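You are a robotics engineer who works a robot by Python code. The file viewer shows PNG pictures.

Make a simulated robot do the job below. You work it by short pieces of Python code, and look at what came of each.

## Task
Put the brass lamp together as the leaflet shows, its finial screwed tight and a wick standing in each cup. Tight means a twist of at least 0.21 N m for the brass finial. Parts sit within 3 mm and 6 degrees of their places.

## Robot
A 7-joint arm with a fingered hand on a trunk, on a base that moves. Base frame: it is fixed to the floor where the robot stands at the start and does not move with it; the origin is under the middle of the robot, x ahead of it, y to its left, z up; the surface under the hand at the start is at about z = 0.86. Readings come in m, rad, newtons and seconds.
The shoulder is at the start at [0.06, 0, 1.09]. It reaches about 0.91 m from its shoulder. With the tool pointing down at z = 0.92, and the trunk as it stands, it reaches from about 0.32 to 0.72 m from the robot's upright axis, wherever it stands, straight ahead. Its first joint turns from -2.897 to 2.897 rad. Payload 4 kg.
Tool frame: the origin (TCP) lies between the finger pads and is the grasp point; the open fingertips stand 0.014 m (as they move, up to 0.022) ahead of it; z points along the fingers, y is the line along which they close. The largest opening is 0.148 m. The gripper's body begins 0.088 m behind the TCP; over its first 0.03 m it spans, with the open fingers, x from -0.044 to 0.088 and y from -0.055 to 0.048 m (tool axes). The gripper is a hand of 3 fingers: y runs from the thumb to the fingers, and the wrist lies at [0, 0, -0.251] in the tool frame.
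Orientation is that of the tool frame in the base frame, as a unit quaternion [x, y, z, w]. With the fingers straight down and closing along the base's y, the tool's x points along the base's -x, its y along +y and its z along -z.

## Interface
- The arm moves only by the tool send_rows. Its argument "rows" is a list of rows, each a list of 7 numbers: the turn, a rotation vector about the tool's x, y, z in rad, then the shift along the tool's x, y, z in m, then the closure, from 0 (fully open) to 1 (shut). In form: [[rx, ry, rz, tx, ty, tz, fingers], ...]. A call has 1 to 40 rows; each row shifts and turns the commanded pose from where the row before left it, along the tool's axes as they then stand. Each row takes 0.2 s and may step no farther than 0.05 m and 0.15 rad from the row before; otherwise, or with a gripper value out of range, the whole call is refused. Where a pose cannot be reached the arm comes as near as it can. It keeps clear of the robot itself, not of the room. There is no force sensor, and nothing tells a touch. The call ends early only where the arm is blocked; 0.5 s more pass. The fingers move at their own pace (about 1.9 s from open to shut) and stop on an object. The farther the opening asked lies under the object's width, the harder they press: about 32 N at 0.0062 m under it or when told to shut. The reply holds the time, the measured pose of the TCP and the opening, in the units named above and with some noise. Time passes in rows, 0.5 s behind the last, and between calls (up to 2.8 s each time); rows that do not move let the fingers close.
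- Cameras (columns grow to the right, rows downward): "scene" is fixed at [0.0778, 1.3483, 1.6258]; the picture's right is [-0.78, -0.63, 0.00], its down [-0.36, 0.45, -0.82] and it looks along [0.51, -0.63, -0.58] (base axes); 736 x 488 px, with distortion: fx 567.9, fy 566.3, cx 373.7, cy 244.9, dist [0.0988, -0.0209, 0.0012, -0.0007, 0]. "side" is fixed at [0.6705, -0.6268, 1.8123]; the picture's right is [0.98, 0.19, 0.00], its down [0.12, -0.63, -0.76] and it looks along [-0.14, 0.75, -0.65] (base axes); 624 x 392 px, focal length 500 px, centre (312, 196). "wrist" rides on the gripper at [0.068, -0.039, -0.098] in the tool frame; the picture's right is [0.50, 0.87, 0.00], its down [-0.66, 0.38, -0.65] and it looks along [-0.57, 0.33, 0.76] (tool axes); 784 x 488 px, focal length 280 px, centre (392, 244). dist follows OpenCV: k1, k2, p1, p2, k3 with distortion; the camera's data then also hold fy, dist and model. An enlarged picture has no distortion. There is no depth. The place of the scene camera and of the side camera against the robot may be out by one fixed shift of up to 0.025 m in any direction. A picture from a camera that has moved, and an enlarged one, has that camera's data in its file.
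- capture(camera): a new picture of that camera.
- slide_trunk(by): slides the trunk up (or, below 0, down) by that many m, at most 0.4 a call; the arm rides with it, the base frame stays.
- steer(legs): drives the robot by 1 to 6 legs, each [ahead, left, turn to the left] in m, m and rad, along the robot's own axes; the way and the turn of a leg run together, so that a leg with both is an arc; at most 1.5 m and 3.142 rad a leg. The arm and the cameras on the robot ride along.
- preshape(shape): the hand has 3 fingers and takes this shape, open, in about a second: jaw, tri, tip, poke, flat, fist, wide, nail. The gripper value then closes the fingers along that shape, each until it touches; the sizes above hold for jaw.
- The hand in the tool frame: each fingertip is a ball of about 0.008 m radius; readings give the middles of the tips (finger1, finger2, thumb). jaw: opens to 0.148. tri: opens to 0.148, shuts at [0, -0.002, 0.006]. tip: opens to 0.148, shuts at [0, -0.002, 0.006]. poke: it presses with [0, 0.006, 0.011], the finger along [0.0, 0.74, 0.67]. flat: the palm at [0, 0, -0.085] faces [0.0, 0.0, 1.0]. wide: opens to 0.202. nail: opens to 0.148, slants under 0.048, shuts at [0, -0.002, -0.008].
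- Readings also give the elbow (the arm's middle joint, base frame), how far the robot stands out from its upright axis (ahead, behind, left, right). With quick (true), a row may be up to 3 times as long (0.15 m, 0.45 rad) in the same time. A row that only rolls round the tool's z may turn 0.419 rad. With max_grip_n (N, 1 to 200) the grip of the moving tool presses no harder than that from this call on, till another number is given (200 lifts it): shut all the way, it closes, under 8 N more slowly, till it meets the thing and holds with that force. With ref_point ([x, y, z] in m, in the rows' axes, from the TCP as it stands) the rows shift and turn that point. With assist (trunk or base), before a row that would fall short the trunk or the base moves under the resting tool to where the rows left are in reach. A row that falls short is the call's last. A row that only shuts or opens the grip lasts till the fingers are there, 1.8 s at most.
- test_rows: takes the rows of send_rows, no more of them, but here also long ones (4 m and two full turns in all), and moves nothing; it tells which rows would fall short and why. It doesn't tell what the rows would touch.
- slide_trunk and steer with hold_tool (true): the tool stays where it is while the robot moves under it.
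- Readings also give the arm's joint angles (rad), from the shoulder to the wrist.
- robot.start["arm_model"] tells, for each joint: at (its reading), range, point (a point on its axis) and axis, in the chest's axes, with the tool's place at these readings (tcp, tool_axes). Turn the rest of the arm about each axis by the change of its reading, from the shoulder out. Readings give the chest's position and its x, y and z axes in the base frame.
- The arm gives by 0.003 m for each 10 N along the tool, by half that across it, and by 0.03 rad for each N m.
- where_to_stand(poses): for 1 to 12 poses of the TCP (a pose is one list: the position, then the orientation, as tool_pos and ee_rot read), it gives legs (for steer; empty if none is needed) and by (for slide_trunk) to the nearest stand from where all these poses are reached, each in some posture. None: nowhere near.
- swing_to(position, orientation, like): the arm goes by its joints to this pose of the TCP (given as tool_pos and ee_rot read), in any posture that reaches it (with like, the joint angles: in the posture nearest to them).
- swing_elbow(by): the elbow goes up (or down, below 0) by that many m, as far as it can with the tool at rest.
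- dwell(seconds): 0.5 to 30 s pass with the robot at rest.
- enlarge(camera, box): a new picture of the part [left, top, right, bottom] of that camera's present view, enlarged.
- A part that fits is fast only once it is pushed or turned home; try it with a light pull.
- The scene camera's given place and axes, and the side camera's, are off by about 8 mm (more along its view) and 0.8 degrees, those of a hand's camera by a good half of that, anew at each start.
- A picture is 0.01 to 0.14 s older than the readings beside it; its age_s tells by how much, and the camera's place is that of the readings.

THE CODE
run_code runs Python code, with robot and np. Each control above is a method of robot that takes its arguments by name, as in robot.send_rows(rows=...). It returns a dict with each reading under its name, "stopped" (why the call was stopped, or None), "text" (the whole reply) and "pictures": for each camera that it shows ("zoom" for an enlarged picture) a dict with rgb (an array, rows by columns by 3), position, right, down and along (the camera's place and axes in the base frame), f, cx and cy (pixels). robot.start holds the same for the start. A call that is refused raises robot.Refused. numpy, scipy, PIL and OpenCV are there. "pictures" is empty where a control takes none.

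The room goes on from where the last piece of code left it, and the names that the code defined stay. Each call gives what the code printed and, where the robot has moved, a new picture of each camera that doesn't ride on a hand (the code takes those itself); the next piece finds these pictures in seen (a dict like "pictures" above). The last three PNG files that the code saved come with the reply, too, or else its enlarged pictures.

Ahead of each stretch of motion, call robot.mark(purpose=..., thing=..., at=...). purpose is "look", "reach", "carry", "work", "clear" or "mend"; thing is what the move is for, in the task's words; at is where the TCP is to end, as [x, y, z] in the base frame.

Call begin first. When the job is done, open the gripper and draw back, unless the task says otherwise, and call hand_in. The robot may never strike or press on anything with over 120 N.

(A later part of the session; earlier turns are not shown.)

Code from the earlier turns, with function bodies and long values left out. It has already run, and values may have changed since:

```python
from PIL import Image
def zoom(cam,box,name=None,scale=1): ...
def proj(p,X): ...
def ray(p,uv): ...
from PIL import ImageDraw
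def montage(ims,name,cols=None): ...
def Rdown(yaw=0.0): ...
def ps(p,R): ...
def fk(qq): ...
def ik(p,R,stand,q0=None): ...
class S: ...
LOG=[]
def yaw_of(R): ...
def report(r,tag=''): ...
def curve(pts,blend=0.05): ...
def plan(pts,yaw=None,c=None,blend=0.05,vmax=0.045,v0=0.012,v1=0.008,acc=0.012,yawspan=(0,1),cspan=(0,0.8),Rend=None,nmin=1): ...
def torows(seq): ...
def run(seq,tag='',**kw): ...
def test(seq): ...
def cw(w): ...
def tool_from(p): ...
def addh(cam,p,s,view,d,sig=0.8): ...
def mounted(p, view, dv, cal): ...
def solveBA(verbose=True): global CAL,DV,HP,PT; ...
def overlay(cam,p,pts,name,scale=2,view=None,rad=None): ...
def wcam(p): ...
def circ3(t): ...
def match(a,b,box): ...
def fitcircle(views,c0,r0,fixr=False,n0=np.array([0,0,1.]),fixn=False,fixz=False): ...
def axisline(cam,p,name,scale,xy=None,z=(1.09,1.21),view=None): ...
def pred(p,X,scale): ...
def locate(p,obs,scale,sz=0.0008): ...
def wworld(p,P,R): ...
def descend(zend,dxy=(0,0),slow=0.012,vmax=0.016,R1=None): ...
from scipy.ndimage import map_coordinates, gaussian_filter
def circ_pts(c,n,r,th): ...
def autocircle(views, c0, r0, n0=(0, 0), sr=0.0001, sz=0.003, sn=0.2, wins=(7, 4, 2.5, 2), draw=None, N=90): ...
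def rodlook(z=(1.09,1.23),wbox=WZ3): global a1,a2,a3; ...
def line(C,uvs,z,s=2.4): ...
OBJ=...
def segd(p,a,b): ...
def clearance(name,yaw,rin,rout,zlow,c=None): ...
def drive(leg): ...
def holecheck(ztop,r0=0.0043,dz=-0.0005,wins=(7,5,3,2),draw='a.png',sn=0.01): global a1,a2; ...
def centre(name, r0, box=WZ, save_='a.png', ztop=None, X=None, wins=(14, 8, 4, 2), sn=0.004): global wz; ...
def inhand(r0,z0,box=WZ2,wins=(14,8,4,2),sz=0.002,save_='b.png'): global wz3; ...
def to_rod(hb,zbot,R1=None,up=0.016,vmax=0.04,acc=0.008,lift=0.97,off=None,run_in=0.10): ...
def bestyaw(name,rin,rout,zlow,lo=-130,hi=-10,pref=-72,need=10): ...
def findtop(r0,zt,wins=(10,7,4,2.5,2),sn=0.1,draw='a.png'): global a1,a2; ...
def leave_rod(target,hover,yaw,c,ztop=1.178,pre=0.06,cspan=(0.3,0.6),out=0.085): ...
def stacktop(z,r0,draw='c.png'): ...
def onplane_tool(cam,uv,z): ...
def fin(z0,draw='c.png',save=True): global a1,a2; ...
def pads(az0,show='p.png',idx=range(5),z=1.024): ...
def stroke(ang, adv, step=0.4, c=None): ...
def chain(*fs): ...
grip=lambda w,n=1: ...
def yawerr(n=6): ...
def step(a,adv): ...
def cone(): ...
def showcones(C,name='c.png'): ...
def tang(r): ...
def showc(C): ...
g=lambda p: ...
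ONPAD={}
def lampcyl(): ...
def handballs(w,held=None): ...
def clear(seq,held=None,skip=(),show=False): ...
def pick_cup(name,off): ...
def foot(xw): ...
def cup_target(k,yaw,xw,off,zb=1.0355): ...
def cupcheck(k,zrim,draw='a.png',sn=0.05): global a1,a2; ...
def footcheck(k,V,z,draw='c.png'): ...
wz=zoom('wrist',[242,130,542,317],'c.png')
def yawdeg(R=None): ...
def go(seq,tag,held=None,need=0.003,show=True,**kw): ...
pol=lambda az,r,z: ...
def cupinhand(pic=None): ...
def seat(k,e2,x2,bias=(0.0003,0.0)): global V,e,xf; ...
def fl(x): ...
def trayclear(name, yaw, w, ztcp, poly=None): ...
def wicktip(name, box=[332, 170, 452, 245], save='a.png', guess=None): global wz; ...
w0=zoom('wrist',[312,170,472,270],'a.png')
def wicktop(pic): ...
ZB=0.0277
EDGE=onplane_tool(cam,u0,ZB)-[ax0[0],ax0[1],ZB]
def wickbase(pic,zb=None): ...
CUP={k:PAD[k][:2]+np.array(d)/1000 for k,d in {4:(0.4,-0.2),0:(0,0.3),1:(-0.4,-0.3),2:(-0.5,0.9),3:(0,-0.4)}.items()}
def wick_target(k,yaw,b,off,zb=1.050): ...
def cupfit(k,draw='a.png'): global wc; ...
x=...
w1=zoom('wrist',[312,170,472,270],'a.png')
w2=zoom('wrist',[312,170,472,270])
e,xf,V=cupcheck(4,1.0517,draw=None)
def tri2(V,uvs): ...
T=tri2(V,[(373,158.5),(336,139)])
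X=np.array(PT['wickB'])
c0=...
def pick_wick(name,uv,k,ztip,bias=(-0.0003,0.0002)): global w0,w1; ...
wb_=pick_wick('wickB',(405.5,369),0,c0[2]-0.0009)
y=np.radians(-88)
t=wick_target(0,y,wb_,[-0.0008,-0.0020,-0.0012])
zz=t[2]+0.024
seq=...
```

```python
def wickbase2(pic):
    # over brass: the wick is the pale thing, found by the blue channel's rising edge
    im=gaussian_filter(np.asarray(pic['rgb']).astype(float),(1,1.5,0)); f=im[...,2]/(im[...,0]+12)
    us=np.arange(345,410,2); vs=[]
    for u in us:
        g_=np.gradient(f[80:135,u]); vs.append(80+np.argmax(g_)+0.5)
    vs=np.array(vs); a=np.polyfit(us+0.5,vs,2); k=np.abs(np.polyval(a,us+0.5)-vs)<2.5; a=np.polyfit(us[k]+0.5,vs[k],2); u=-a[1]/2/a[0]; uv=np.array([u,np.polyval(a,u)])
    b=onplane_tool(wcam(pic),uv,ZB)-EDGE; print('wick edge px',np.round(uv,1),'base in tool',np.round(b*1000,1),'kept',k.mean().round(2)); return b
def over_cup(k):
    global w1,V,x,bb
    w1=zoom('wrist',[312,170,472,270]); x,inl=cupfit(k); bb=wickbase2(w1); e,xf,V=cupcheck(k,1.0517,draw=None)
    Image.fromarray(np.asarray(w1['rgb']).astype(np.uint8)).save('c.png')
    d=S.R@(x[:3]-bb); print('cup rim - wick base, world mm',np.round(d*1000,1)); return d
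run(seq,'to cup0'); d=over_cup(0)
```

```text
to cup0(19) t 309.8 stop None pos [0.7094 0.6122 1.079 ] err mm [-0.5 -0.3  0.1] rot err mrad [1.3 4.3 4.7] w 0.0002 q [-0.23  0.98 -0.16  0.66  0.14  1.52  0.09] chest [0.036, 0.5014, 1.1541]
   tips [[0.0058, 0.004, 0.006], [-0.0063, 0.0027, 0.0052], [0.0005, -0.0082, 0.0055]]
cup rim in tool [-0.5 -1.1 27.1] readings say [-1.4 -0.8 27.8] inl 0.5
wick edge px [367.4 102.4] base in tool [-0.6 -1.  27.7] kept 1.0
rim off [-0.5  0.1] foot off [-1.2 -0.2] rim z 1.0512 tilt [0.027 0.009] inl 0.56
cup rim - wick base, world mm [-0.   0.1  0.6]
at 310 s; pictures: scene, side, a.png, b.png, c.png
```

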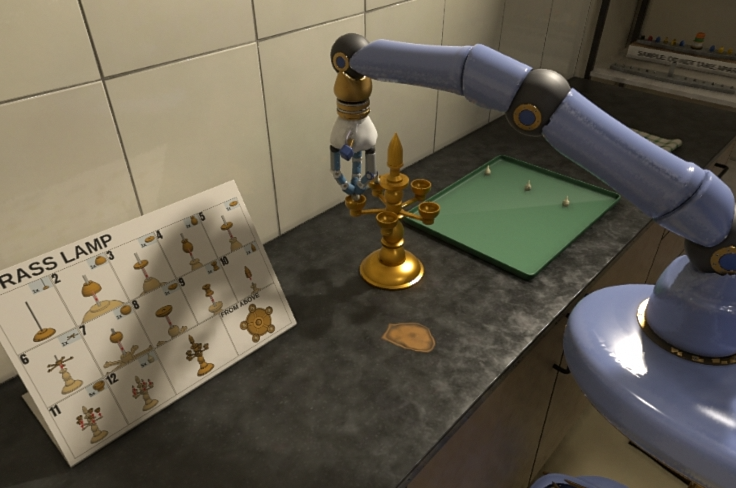

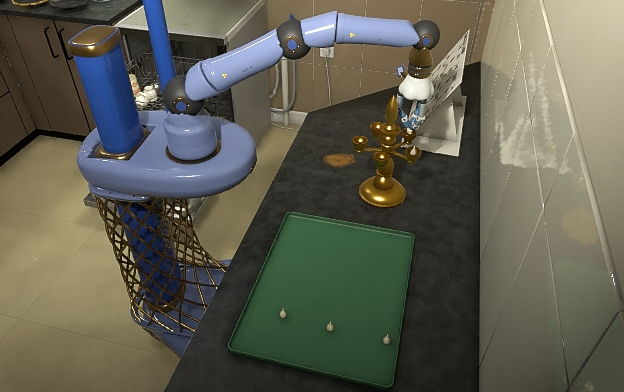

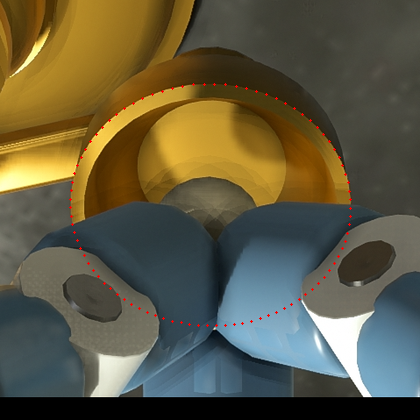

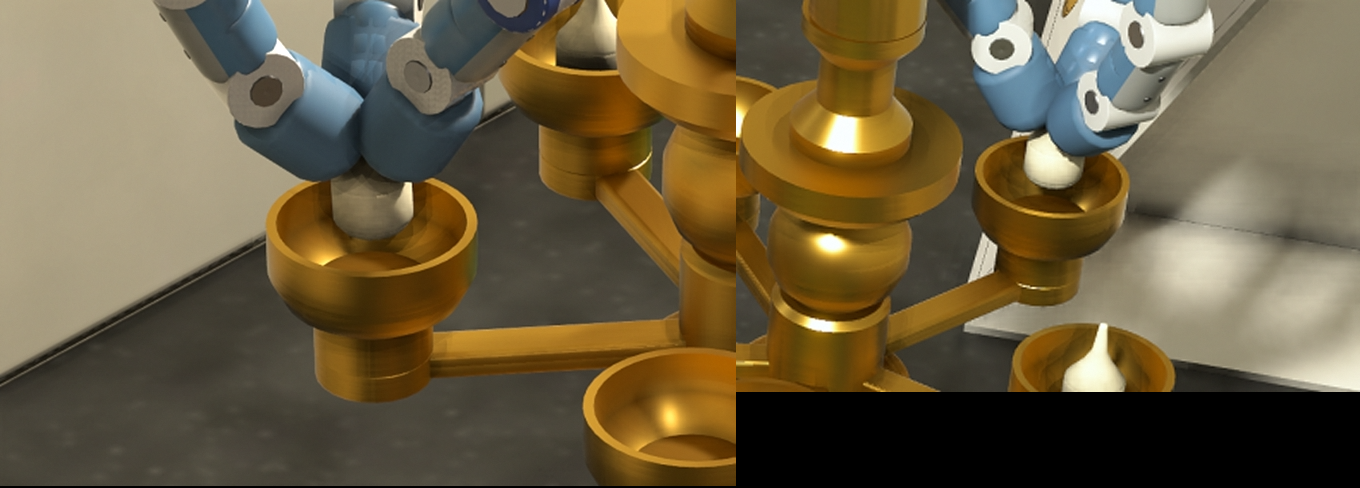

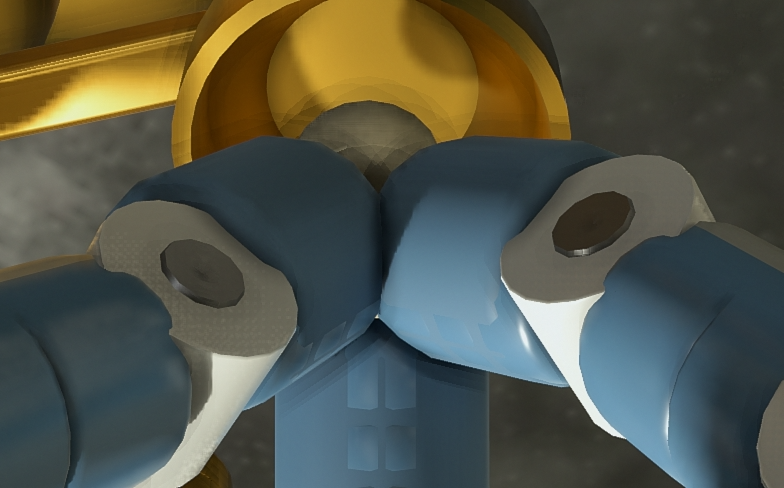

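```python
def set_wick(k,d,bias=(-0.0003,0.0)):
    global V
    run(descend(S.p[2]-(0.0138-d[2]-0.0003),(d[0]+bias[0],d[1]+bias[1]),vmax=0.004),'down')
    robot.mark(purpose='clear',thing='wick',at=[float(CUP[k][0]),float(CUP[k][1]),1.10])
    run(grip(0.014),'release'); ONPAD[k]=1.067
    w2=zoom('wrist',[312,170,472,270]); e,xf,V=cupcheck(k,1.0517,draw=None)
    M=Image.open('b.png'); dd=ImageDraw.Draw(M)
    for i,(C_,_) in enumerate(V):
        u,v_=np.array(proj(C_,np.r_[CUP[k],1.0658])).ravel()[:2]; u+=736*i; print('tip expected at',round(u-736*i,1),round(v_,1)); dd.ellipse([u-1.5,v_-1.5,u+1.5,v_+1.5],fill=(255,0,0))
    M.save('b.png'); Image.fromarray(np.asarray(w2['rgb']).astype(np.uint8)).save('c.png')
set_wick(0,d)
```

```text
down(4) t 311.0 stop None pos [0.71   0.6101 1.0665] err mm [ 0.4 -2.4  0.5] rot err mrad [1.3 4.3 4.7] w 0.0002 q [-0.24  0.97 -0.16  0.72  0.14  1.47  0.09] chest [0.036, 0.5013, 1.1541]
   tips [[0.0047, 0.0044, 0.0061], [-0.0063, 0.0027, 0.0052], [0.0005, -0.0082, 0.0055]]
release(1) t 312.1 stop None pos [0.71   0.6102 1.0665] err mm [ 0.4 -2.3  0.5] rot err mrad [1.3 4.3 4.7] w 0.0129 q [-0.24  0.97 -0.16  0.72  0.14  1.47  0.09] chest [0.036, 0.5013, 1.1541]
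   tips [[0.0127, 0.007, 0.006], [-0.0127, 0.007, 0.0056], [-0.0004, -0.0148, 0.0056]]
rim off [-0.5  0.6] foot off [-1.3  0.9] rim z 1.0515 tilt [ 0.027 -0.009] inl 0.33
tip expected at 371.1 160.4
tip expected at 322.7 131.8
at 312 s; pictures: scene, side, b.png, c.png
```

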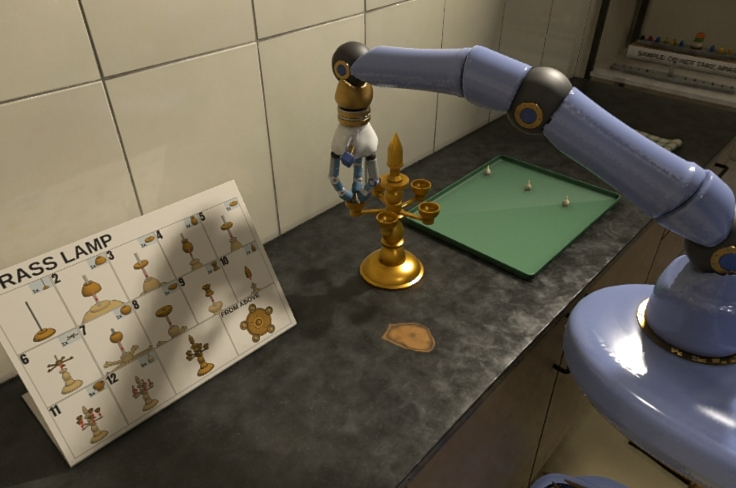

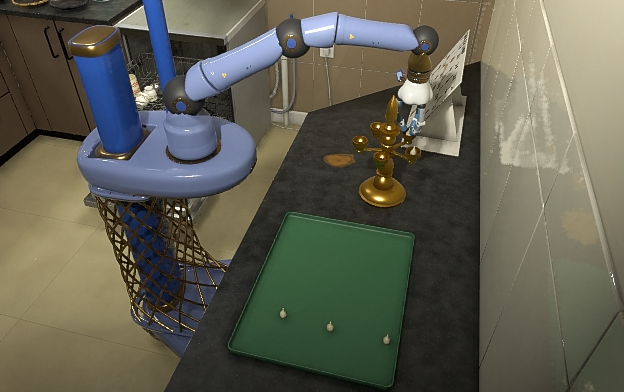

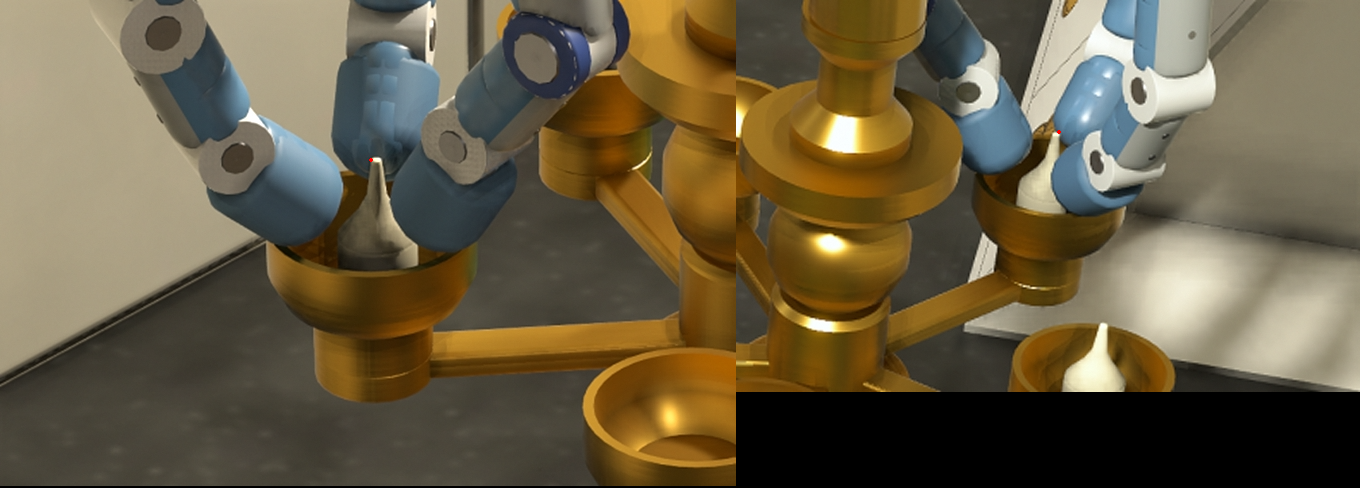

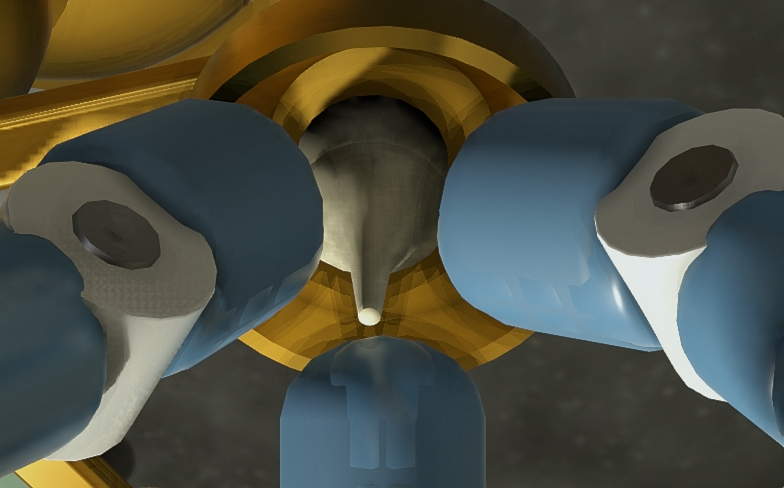

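```python
X=np.array(PT['wickE']); t=X[:2]-[0.0004,-0.0022]
seq=plan([[S.p[0],S.p[1],1.104],pol(92,0.122,1.102),pol(150,0.135,1.098),[t[0],t[1],0.975],[t[0],t[1],0.918]],yaw=np.radians(-50),c=cw(0.022),blend=[0.014,0.035,0.05,0.04],vmax=0.047,v0=0.007,v1=0.007,acc=0.009,yawspan=(0.3,0.9),cspan=(0.15,0.4))
robot.mark(purpose='reach',thing='wick',at=[float(X[0]),float(X[1]),0.895])
if go(seq,'to wickE',need=0.003): c0=wicktip('wickE',box=[312,130,472,230])
```

```text
0 [0.7096 0.6125 1.0787] yaw -88 w 14 clear 0 th vs (0.708,0.610,1.067)
1 [0.7076 0.6147 1.0998] yaw -88 w 14 clear 7 f2 vs (0.708,0.610,1.067)
2 [0.6874 0.6363 1.1033] yaw -88 w 14 clear 19 f2 vs (0.708,0.610,1.067)
3 [0.6585 0.663  1.1023] yaw -88 w 15 clear 32 f2 vs (0.708,0.610,1.067)
4 [0.6142 0.6604 1.1008] yaw -88 w 16 clear 35 f2 vs (0.618,0.624,1.052)
5 [0.5722 0.6396 1.0992] yaw -88 w 18 clear 34 f2 vs (0.618,0.624,1.052)
6 [0.5402 0.6066 1.094 ] yaw -87 w 19 clear 39 f2 vs (0.618,0.624,1.052)
7 [0.529  0.5623 1.0847] yaw -84 w 21 clear 23 f2 vs (0.576,0.543,1.052)
8 [0.5235 0.5169 1.0747] yaw -81 w 22 clear 21 f2 vs (0.576,0.543,1.052)
9 [0.5179 0.4714 1.0648] yaw -78 w 22 clear 24 f1 vs (0.576,0.543,1.052)
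10 [0.5124 0.426  1.0548] yaw -75 w 22 clear 45 f1 vs (0.576,0.543,1.052)
11 [0.5069 0.3805 1.0448] yaw -72 w 22 clear 76 f1 vs (0.576,0.543,1.052)
12 [0.5013 0.3351 1.0348] yaw -70 w 22 clear 112 f1 vs (0.641,0.478,1.052)
13 [0.4958 0.2896 1.0248] yaw -67 w 22 clear 142 f1 vs (0.641,0.478,1.052)
14 [0.4902 0.2442 1.0149] yaw -64 w 22 clear 178 f1 vs (0.641,0.478,1.052)
15 [0.4847 0.1987 1.0049] yaw -61 w 22 clear 151 th vs (0.469,0.060,0.895)
16 [0.4792 0.1533 0.9949] yaw -58 w 22 clear 111 th vs (0.469,0.060,0.895)
17 [0.4738 0.1095 0.9853] yaw -55 w 22 clear 81 th vs (0.469,0.060,0.895)
18 [0.4698 0.0762 0.9712] yaw -52 w 22 clear 62 th vs (0.469,0.060,0.895)
19 [0.4682 0.0637 0.9469] yaw -50 w 22 clear 38 th vs (0.469,0.060,0.895)
20 [0.4681 0.0627 0.9281] yaw -50 w 22 clear 20 f2 vs (0.469,0.060,0.895)
21 [0.4681 0.0627 0.918 ] yaw -50 w 22 clear 11 f2 vs (0.469,0.060,0.895)
to wickE(22) t 317.1 stop None pos [0.4694 0.0597 0.9157] err mm [ 1.3 -3.  -2.3] rot err mrad [ 1.8 -0.8  3.5] w 0.0203 q [ 0.74  0.95 -0.21  1.25  0.21  0.96 -1.69] chest [0.0362, 0.5013, 1.1528]
   tips [[0.0161, 0.0096, 0.0065], [-0.0162, 0.0093, 0.0061], [-0.0004, -0.0189, 0.0065]]
predicted in tool [ 0.9  0.2 22.1] px [[388.4 374.3]]
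at 317 s; pictures: scene, side, a.png
```

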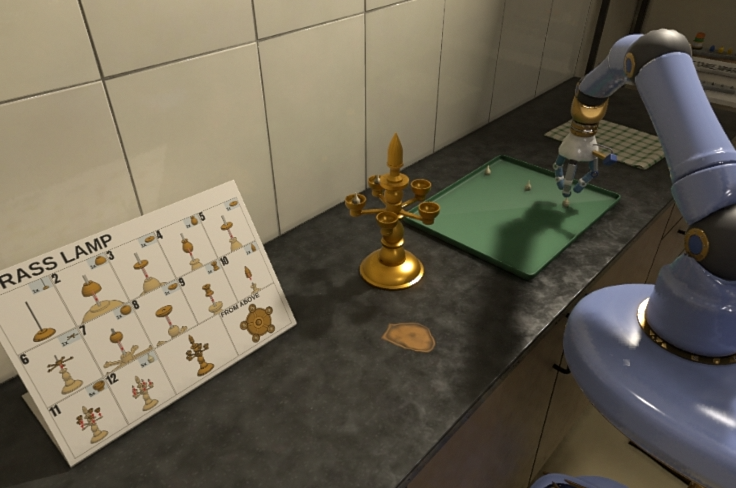

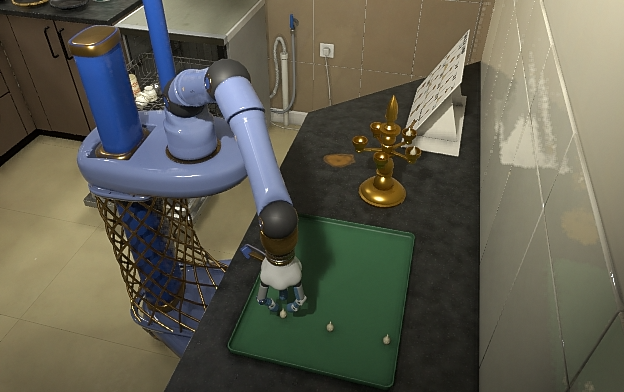

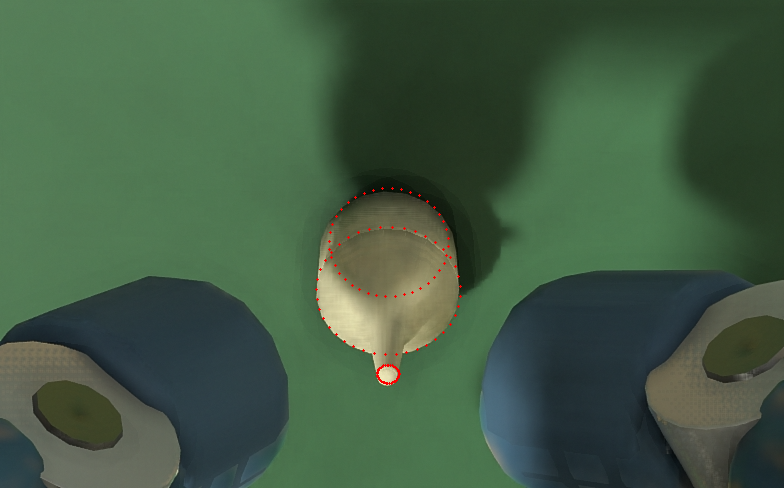

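```python
wb_=pick_wick('wickE',(387.3,376),1,c0[2]-0.0006,bias=(-0.0003,0.0))
y=np.radians(-42); t=wick_target(1,y,wb_,[-0.0005,-0.0018,-0.0008]); zz=t[2]+0.024
seq=plan([[S.p[0],S.p[1],0.97],pol(205,0.15,1.085),pol(155,0.118,zz),[t[0],t[1],zz],t],yaw=y,blend=[0.035,0.05,0.04,0.018],vmax=0.042,v0=0.01,v1=0.004,acc=0.007,yawspan=(0.1,0.6))
res=clear(seq,held='wick'); print([round(r_[0]*1000) for r_ in res])
if np.linalg.norm(wb_[:2])<0.003 and go(seq,'to cup1',held='wick',need=0.002,show=False): d=over_cup(1)
```

```text
tip in tool [ 1.   0.1 21.5]
down(3) t 318.1 stop None pos [0.4681 0.0617 0.895 ] err mm [ 0.8 -1.7 -1. ] rot err mrad [ 1.8 -0.8  3.5] w 0.0203 q [ 0.75  0.98 -0.2   1.26  0.21  0.92 -1.7 ] chest [0.0362, 0.5013, 1.1528]
   tips [[0.0161, 0.0096, 0.0065], [-0.0162, 0.0093, 0.0061], [-0.0004, -0.0189, 0.0065]]
close(2) t 319.6 stop None pos [0.4682 0.0617 0.8952] err mm [ 0.9 -1.7 -0.8] rot err mrad [0.8 1.8 3.5] w 0.0002 q [ 0.75  0.98 -0.2   1.26  0.21  0.92 -1.7 ] chest [0.0362, 0.5013, 1.1528]
   tips [[0.0061, 0.0042, 0.0058], [-0.0054, 0.0043, 0.006], [-0.0007, -0.0084, 0.0068]]
lift(4) t 320.8 stop None pos [0.4661 0.0607 0.9187] err mm [-1.2 -2.7 -1.3] rot err mrad [-1.8  0.8  1.7] w 0.0004 q [ 0.75  0.93 -0.21  1.27  0.2   0.96 -1.69] chest [0.0362, 0.5013, 1.1528]
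   tips [[0.0054, 0.0025, 0.0063], [-0.0054, 0.0043, 0.006], [-0.0007, -0.0084, 0.0068]]
wick edge px [377.4 101.7] base in tool [ 0.  -0.2 27.7]
[78, 87, 100, 115, 134, 161, 193, 191, 163, 136, 107, 81, 57, 33, 25, 27, 32, 23, 17, 5, -1]
to cup1(21) t 325.5 stop None pos [0.6159 0.6258 1.0788] err mm [-1.9 -0.2  0.3] rot err mrad [ 0.  -0.  -1.6] w 0.0005 q [-0.26  0.6  -0.03  1.34  0.02  1.2  -0.62] chest [0.0362, 0.5015, 1.1523]
   tips [[0.0054, 0.0025, 0.0063], [-0.0054, 0.0043, 0.006], [-0.0004, -0.0069, 0.0052]]
cup rim in tool [-0.9  1.4 26.5] readings say [-2.3  0.2 27.3] inl 0.44
wick edge px [379.6 101.4] base in tool [ 0.1 -0.  27.7] kept 1.0
rim off [-0.2 -0.1] foot off [-0.2 -0.1] rim z 1.0516 tilt [-0.001 -0.   ] inl 0.63
cup rim - wick base, world mm [1.7 0.3 1.2]
at 325 s; pictures: scene, side, a.png, b.png, c.png
```

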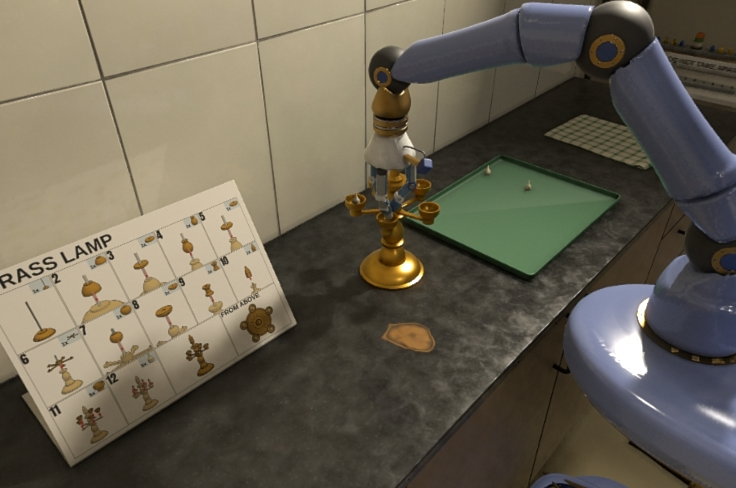

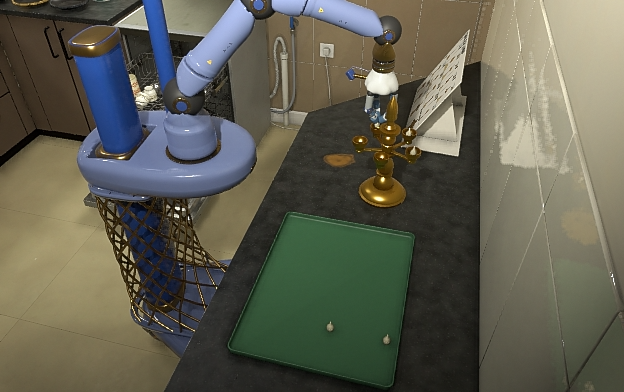

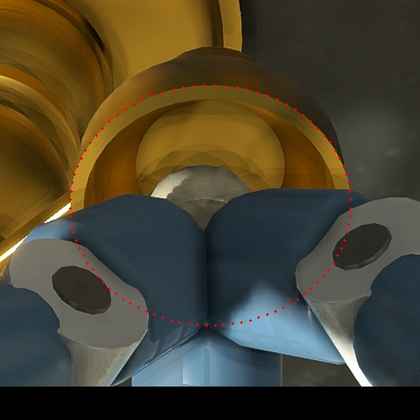

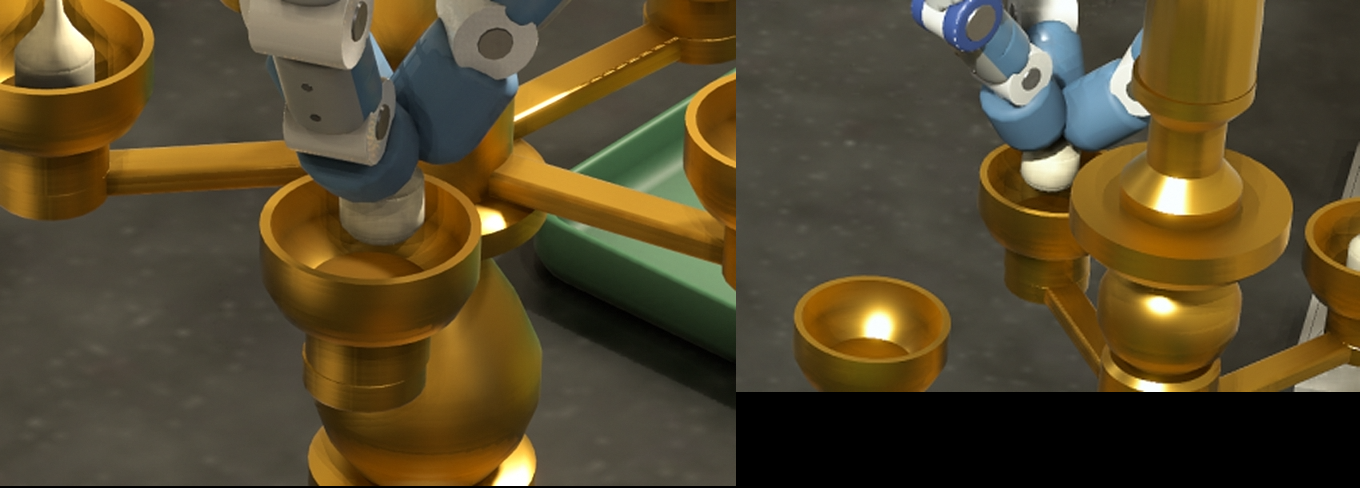

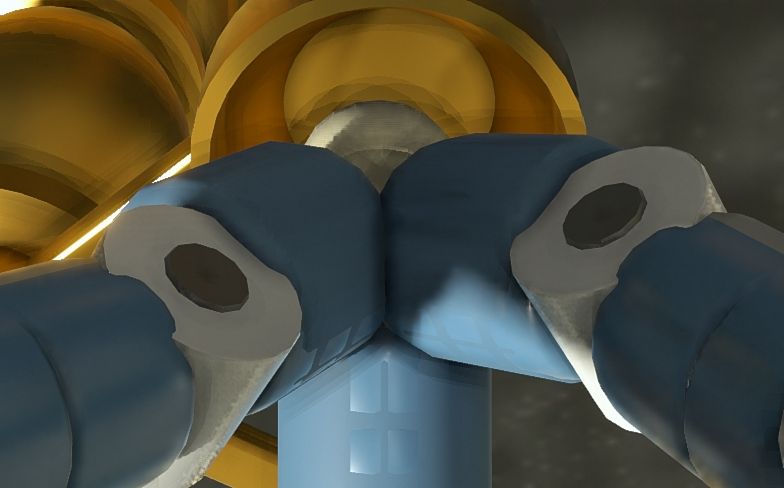

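```python
set_wick(1,np.array([0.0017,0.0008,d[2]]),bias=(-0.0002,0.0002))
for st in [(0.0160,0.215,0,1.1535),(0.0145,0.205,0,1.1535),(0.018,0.225,0,1.1535)]:
    sh=np.array([st[0]+0.06,st[1],st[3]]); print(st,[ (n,round(float(np.linalg.norm(np.array(p)+[0,0,0.2506]-sh)),4)) for n,p in [('C',[*PT['wickC'][:2],0.895]),('Ch',[*PT['wickC'][:2],0.96]),('D',[*PT['wickD'][:2],0.9]),('p3',[*CUP[3],1.10]),('p2',[*CUP[2],1.10])]])
print([ (t_,r_['robot x, y, heading'],r_['chest position']) for t_,r_,_,_,_ in LOG if 'drive' in t_ or t_.startswith('to cup1')])
```

```text
down(4) t 326.6 stop None pos [0.6178 0.6255 1.0654] err mm [-1.5 -1.5 -0.8] rot err mrad [-0.7 -1.9 -1.6] w 0.0005 q [-0.26  0.62 -0.03  1.35  0.02  1.18 -0.62] chest [0.0363, 0.5016, 1.1523]
   tips [[0.0054, 0.0025, 0.0063], [-0.0054, 0.0043, 0.006], [-0.0004, -0.0069, 0.0052]]
release(1) t 328.1 stop None pos [0.6178 0.6254 1.0655] err mm [-1.5 -1.6 -0.7] rot err mrad [-0.7 -1.9 -1.6] w 0.0137 q [-0.26  0.62 -0.03  1.35  0.02  1.18 -0.62] chest [0.0363, 0.5015, 1.1523]
   tips [[0.0129, 0.0075, 0.0063], [-0.0133, 0.0067, 0.0061], [-0.0001, -0.0153, 0.0059]]
rim off [-0.6  0.7] foot off [-1.7  1. ] rim z 1.0527 tilt [ 0.039 -0.012] inl 0.26
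tip expected at 373.3 160.1
tip expected at 323.3 132.9
(0.016, 0.215, 0, 1.1535) [('C', 0.6564), ('Ch', 0.6588), ('D', 0.532), ('p3', 0.6536), ('p2', 0.6297)]
(0.0145, 0.205, 0, 1.1535) [('C', 0.6552), ('Ch', 0.6576), ('D', 0.5303), ('p3', 0.659), ('p2', 0.6361)]
(0.018, 0.225, 0, 1.1535) [('C', 0.6573), ('Ch', 0.6597), ('D', 0.5334), ('p3', 0.6479), ('p2', 0.6229)]
[('drive', [0.0251, 0.443, 0.003], [0.0235, 0.442, 1.1529]), ('drive', [0.0129, 0.2561, 0.002], [0.0139, 0.2602, 1.1528]), ('drive', [0.0243, 0.4021, -0.003], [0.0206, 0.4, 1.1547]), ('drive', [0.038, 0.4989, -0.002], [0.0366, 0.5014, 1.1535]), ('to cup1(21)', [0.0379, 0.4986, -0.002], [0.0362, 0.5015, 1.1523])]
at 328 s; pictures: scene, side, b.png, c.png
```

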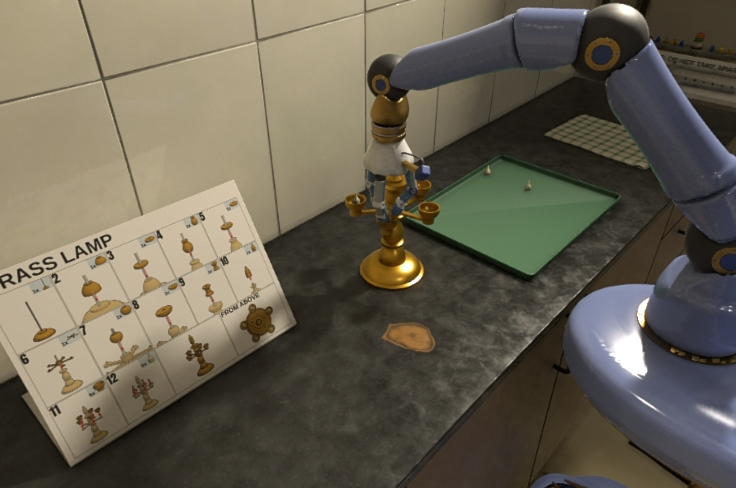

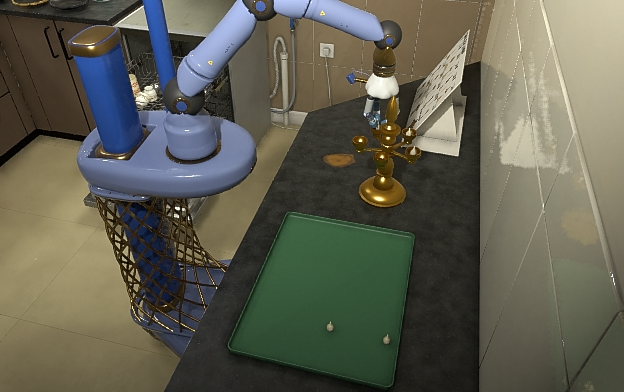

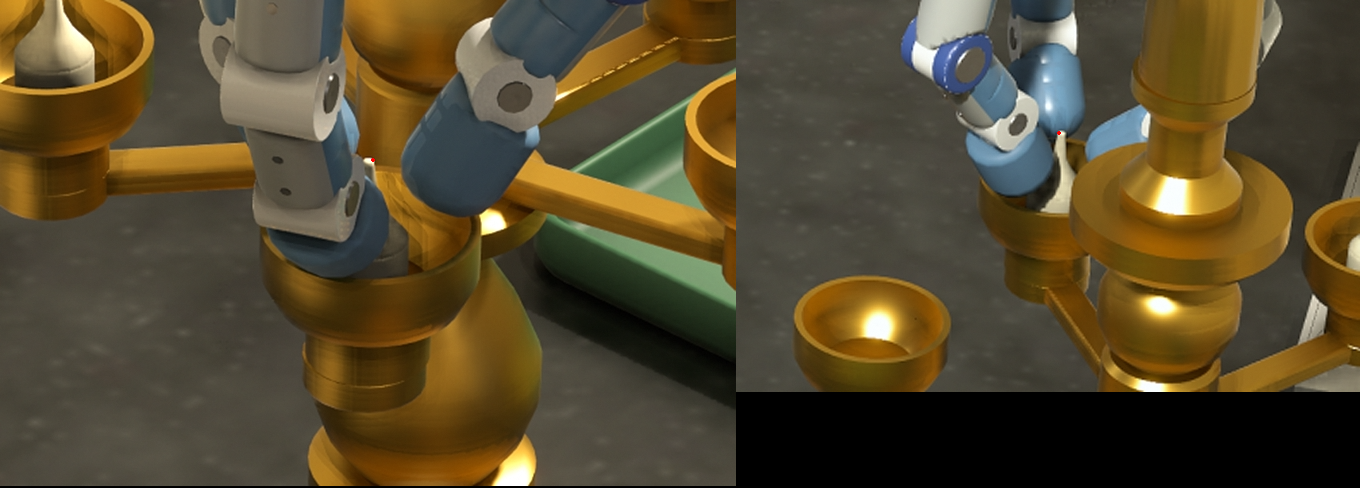

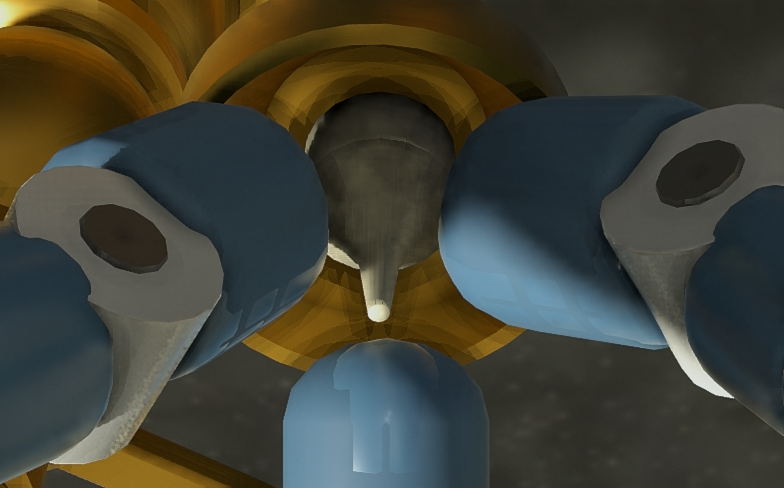

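```python
X=np.array(PT['wickD']); leg=np.array([0.0160-0.0379,0.222-0.4986]); t=X[:2]-leg
seq=plan([[S.p[0],S.p[1],1.104],pol(160,0.128,1.10),pol(215,0.15,1.08),[t[0],t[1],0.975]],yaw=np.radians(-30),c=cw(0.022),blend=[0.014,0.04,0.05],vmax=0.045,v0=0.007,v1=0.012,acc=0.009,yawspan=(0.4,0.9),cspan=(0.2,0.5))
robot.mark(purpose='reach',thing='wick',at=[float(X[0]),float(X[1]),0.895])
if go(seq,'out',need=0.003):
    h=-0.002; r=drive([leg[0]*np.cos(h)+leg[1]*np.sin(h),-leg[0]*np.sin(h)+leg[1]*np.cos(h),0.0])
```

```text
0 [0.6193 0.627  1.0782] yaw -42 w 14 clear -2 th vs (0.618,0.624,1.067)
1 [0.6175 0.6264 1.0984] yaw -42 w 14 clear 6 th vs (0.618,0.624,1.067)
2 [0.5911 0.6179 1.1027] yaw -42 w 15 clear 19 f2 vs (0.618,0.624,1.067)
3 [0.5557 0.6044 1.1007] yaw -42 w 17 clear 28 f2 vs (0.618,0.624,1.067)
4 [0.533  0.5688 1.0953] yaw -42 w 19 clear 31 f2 vs (0.576,0.543,1.052)
5 [0.5315 0.5251 1.0886] yaw -41 w 21 clear 25 f2 vs (0.576,0.543,1.052)
6 [0.5336 0.4821 1.0788] yaw -39 w 22 clear 27 f2 vs (0.576,0.543,1.052)
7 [0.5438 0.4431 1.0607] yaw -37 w 22 clear 42 f1 vs (0.576,0.543,1.052)
8 [0.5597 0.4092 1.0371] yaw -35 w 22 clear 45 f2 vs (0.641,0.478,1.052)
9 [0.5751 0.3777 1.0146] yaw -33 w 22 clear 56 f2 vs (0.641,0.478,1.052)
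10 [0.5874 0.3526 0.9967] yaw -31 w 22 clear 70 body vs (0.641,0.478,1.052)
11 [0.5964 0.3341 0.9835] yaw -30 w 22 clear 76 body vs (0.641,0.478,1.052)
12 [0.6022 0.3222 0.975 ] yaw -30 w 22 clear 84 body vs (0.641,0.478,1.052)
out(13) t 331.1 stop None pos [0.6006 0.3216 0.9746] err mm [-1.6 -0.6 -0.4] rot err mrad [-3.9  1.  -0.3] w 0.0214 q [ 0.29  0.73 -0.08  1.45  0.06  0.96 -1.43] chest [0.0362, 0.5015, 1.1523]
   tips [[0.0157, 0.0103, 0.0057], [-0.0157, 0.0095, 0.0062], [0.0005, -0.0194, 0.0055]]
moved [-0.0219 -0.2712  0.0017] 0.0015 [0.0101, 0.2308, -0.002]
drive t 333.5 stop None pos [0.5804 0.0516 0.9762] err mm [-0.2 -0.3  1.2] rot err mrad [-3.9  1.  -1.8] w 0.0214 q [ 0.29  0.73 -0.08  1.45  0.06  0.96 -1.43] chest [0.0143, 0.2303, 1.154]
   tips [[0.0157, 0.0103, 0.0057], [-0.0157, 0.0095, 0.0062], [0.0005, -0.0194, 0.0055]]
at 334 s; pictures: scene, side
```

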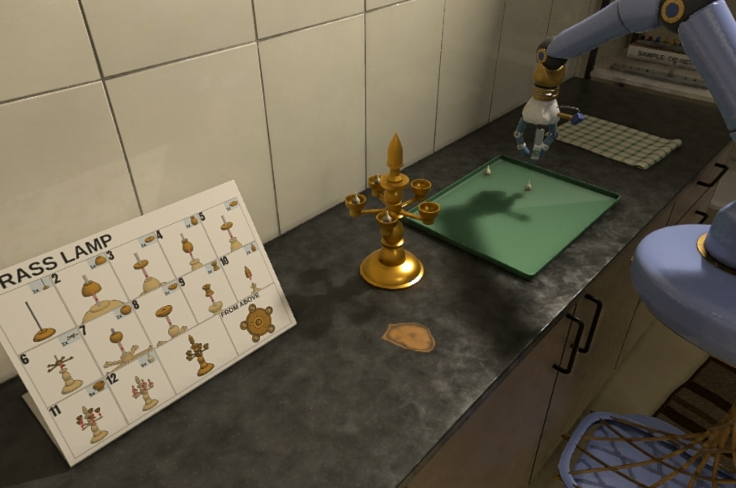

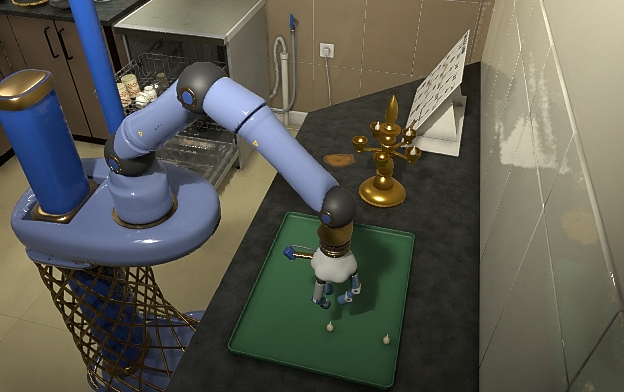

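```python
t=X[:2]-[0.0002,-0.0005]
seq=plan([[t[0],t[1],0.94],[t[0],t[1],0.917]],blend=0.02,vmax=0.025,v0=0.010,v1=0.007,acc=0.009)
run(seq,'to wickD'); c0=wicktip('wickD',box=[312,130,472,230])
```

```text
to wickD(4) t 334.9 stop None pos [0.5793 0.0456 0.9172] err mm [-0.8 -0.5  0.2] rot err mrad [-3.9  1.  -1.8] w 0.0214 q [ 0.3   0.83 -0.06  1.47  0.06  0.85 -1.44] chest [0.0143, 0.2308, 1.154]
   tips [[0.0157, 0.0103, 0.0057], [-0.0157, 0.0095, 0.0062], [0.0005, -0.0194, 0.0055]]
predicted in tool [-0.3  1.1 23.3] px [[390.3 379.7]]
at 335 s; pictures: scene, side, a.png
```

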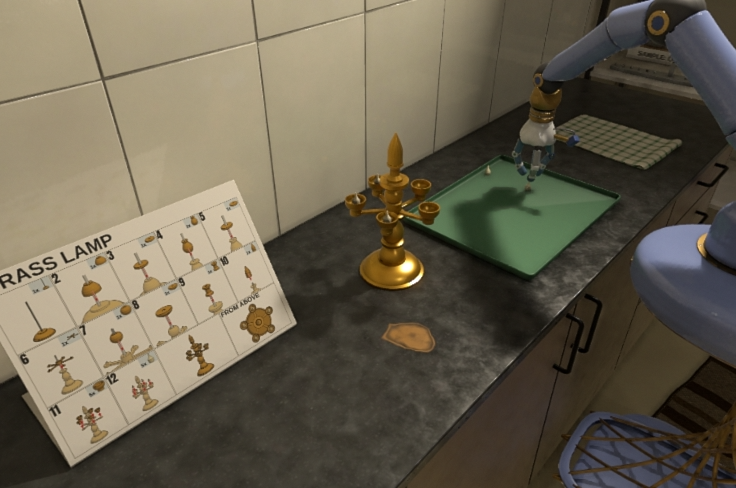

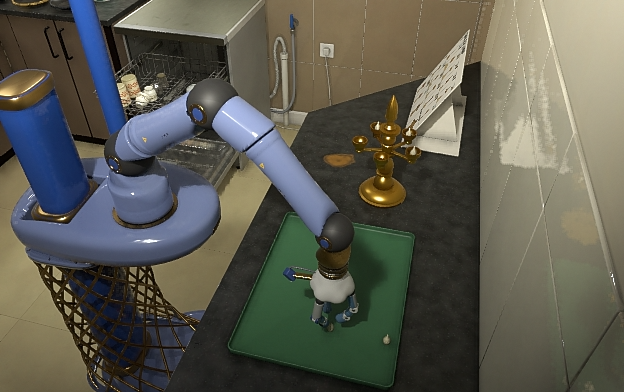

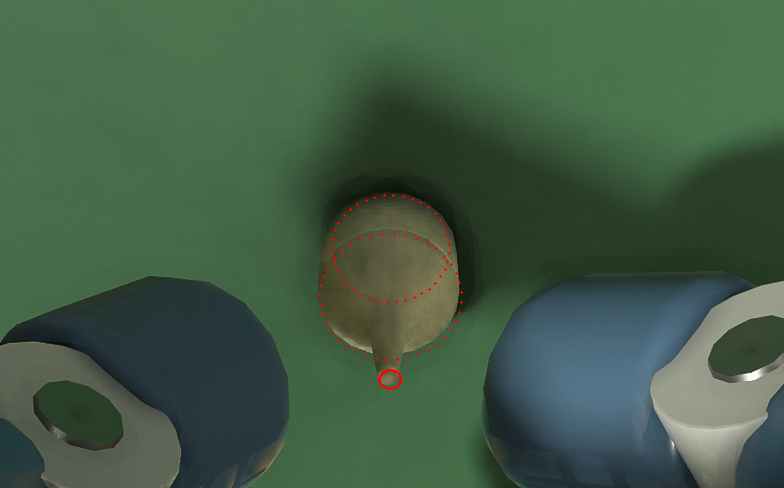

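```python
wb_=pick_wick('wickD',(387,376),3,c0[2]-0.0006,bias=(-0.0003,0.0))
y=np.radians(-24); t=wick_target(3,y,wb_,[-0.0008,-0.0010,-0.0006]); zz=t[2]+0.022
seq=plan([[S.p[0],S.p[1],0.97],[t[0]-0.02,t[1]-0.09,zz],[t[0],t[1],zz],t],yaw=y,blend=[0.035,0.045,0.018],vmax=0.042,v0=0.01,v1=0.004,acc=0.007,yawspan=(0.1,0.6))
res=clear(seq,held='wick'); print([round(r_[0]*1000) for r_ in res])
if np.linalg.norm(wb_[:2])<0.003 and go(seq,'to cup3',held='wick',need=0.002,show=False): d=over_cup(3)
```

```text
tip in tool [ 0.3  0.4 22.7]
down(3) t 335.9 stop None pos [0.579  0.0471 0.895 ] err mm [-0.8  0.5  1.2] rot err mrad [-3.9  1.  -1.8] w 0.0214 q [ 0.3   0.87 -0.06  1.48  0.06  0.8  -1.44] chest [0.0144, 0.2294, 1.1542]
   tips [[0.0157, 0.0103, 0.0057], [-0.0157, 0.0095, 0.0062], [0.0005, -0.0194, 0.0055]]
close(2) t 337.3 stop None pos [0.579  0.0469 0.8953] err mm [-0.8  0.3  1.5] rot err mrad [-3.9  1.  -1.8] w 0.0 q [ 0.31  0.87 -0.06  1.48  0.06  0.8  -1.44] chest [0.0144, 0.2294, 1.1541]
   tips [[0.0073, 0.0043, 0.0047], [-0.0074, 0.0027, 0.0047], [0.0004, -0.0042, 0.0051]]
lift(4) t 338.5 stop None pos [0.5806 0.0459 0.9184] err mm [ 0.8 -0.7  0.6] rot err mrad [-3.9  1.  -1.8] w 0.0 q [ 0.31  0.82 -0.06  1.47  0.06  0.85 -1.44] chest [0.0143, 0.2294, 1.1542]
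   tips [[0.0083, 0.0043, 0.0046], [-0.0071, 0.0031, 0.0068], [0.0004, -0.0042, 0.0051]]
wick edge px [401.2 106.2] base in tool [ 0.8  2.2 27.7]
[89, 97, 108, 123, 141, 167, 196, 178, 145, 114, 85, 59, 33, 21, 16, 5, -1]
to cup3(17) t 342.3 stop None pos [0.6422 0.4757 1.0773] err mm [ 0.5 -0.7 -1. ] rot err mrad [-6.3 -0.7 -4.1] w 0.0 q [-0.4   0.94  0.02  0.72 -0.02  1.48 -0.73] chest [0.0144, 0.2295, 1.1542]
   tips [[0.0068, 0.004, 0.0048], [-0.0076, 0.0038, 0.0053], [0.0002, -0.0048, 0.0059]]
cup rim in tool [ 2.1  2.4 25.5] readings say [ 1.8  2.6 25.8] inl 0.47
wick edge px [408.2 116.8] base in tool [ 0.1  3.5 27.7] kept 0.88
rim off [-0.2 -0.4] foot off [-0.2 -0.5] rim z 1.0517 tilt [-0.001  0.002] inl 0.77
cup rim - wick base, world mm [-2.3 -0.2  2.2]
at 342 s; pictures: scene, side, a.png, b.png, c.png
```

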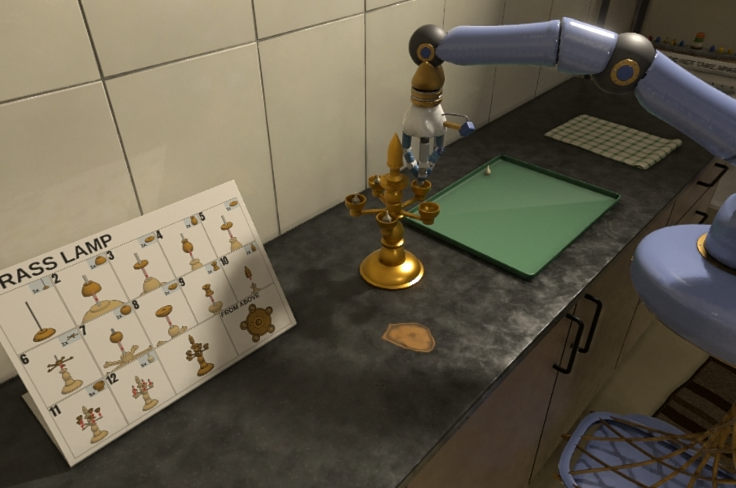

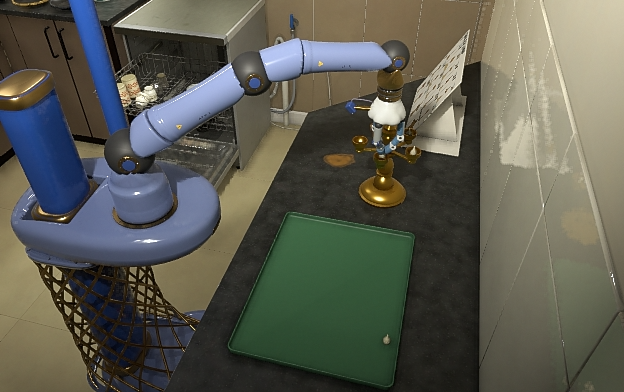

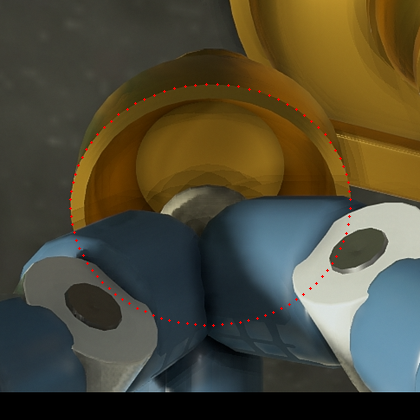

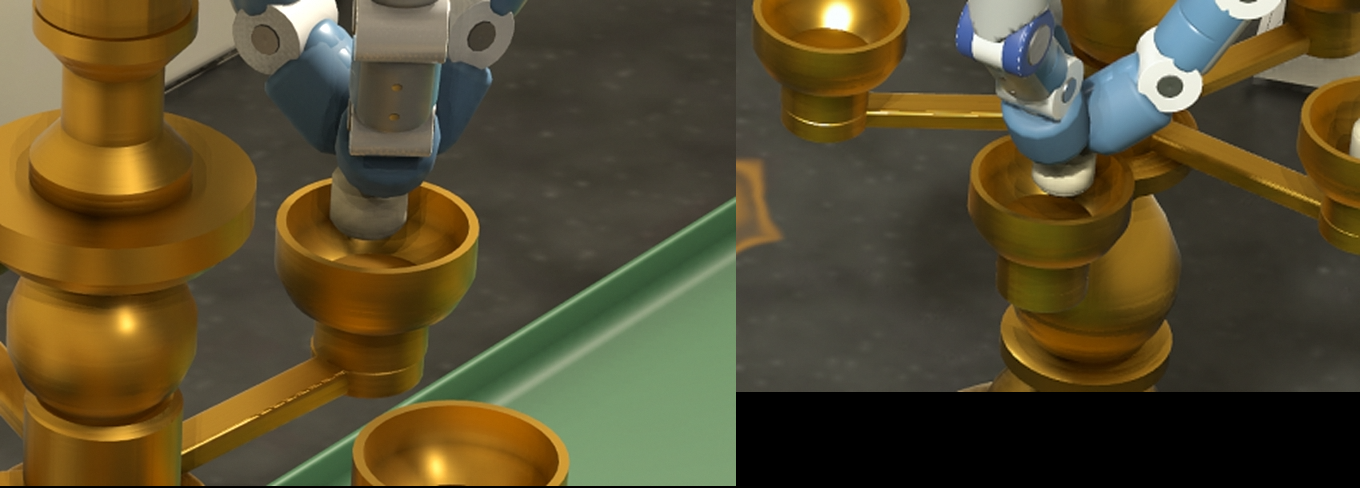

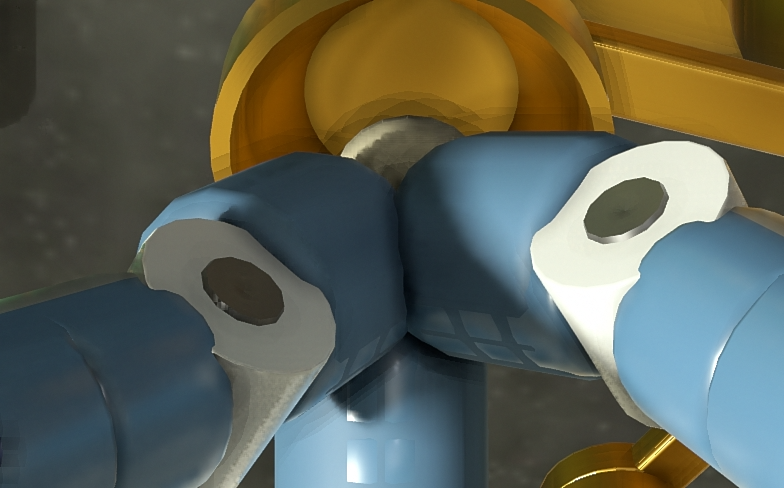

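```python
set_wick(3,np.array([-0.0027,0.0002,0.0018]),bias=(-0.0001,0.0))
X=np.array(PT['wickC']); t=X[:2]-[0.0002,-0.0003]
seq=plan([[S.p[0],S.p[1],1.102],[S.p[0]-0.01,S.p[1]-0.10,1.095],[t[0]-0.012,t[1]+0.02,0.975],[t[0],t[1],0.935],[t[0],t[1],0.917]],yaw=np.radians(-62),c=cw(0.022),blend=[0.014,0.045,0.03,0.015],vmax=0.046,v0=0.007,v1=0.007,acc=0.009,yawspan=(0.25,0.9),cspan=(0.2,0.5))
print([round(r_[0]*1000) for r_ in clear(seq)]); test(seq+[(seq[-1][0]+[0.002,-0.001,-0.023],seq[-1][1],seq[-1][2])])
```

```text
down(4) t 343.3 stop None pos [0.6399 0.4766 1.065 ] err mm [ 1.   0.  -1.6] rot err mrad [-6.3 -0.7 -4.1] w 0.0 q [-0.41  0.93  0.02  0.78 -0.02  1.43 -0.73] chest [0.0145, 0.2295, 1.1542]
   tips [[0.0079, 0.0042, 0.0058], [-0.0076, 0.0038, 0.0053], [0.0002, -0.0048, 0.0059]]
release(1) t 344.5 stop None pos [0.6399 0.4765 1.0652] err mm [ 1.  -0.1 -1.4] rot err mrad [-6.3 -0.7 -4.1] w 0.014 q [-0.41  0.93  0.02  0.78 -0.02  1.43 -0.73] chest [0.0144, 0.2295, 1.1542]
   tips [[0.0126, 0.0082, 0.0062], [-0.0127, 0.0076, 0.0061], [-0.0004, -0.015, 0.0058]]
rim off [-0.2 -0.5] foot off [-0.1 -0.5] rim z 1.0517 tilt [-0.004  0.002] inl 0.46
tip expected at 380.2 162.9
tip expected at 322.4 132.3
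[-1, 6, 18, 32, 54, 79, 107, 136, 171, 153, 113, 81, 57, 35, 19, 11]
every row is in reach
fingertips at the last pose, as now bent (base frame): [[0.711, 0.05, 0.888], [0.722, 0.026, 0.888], [0.697, 0.028, 0.888]]
at 345 s; pictures: scene, side, b.png, c.png
```

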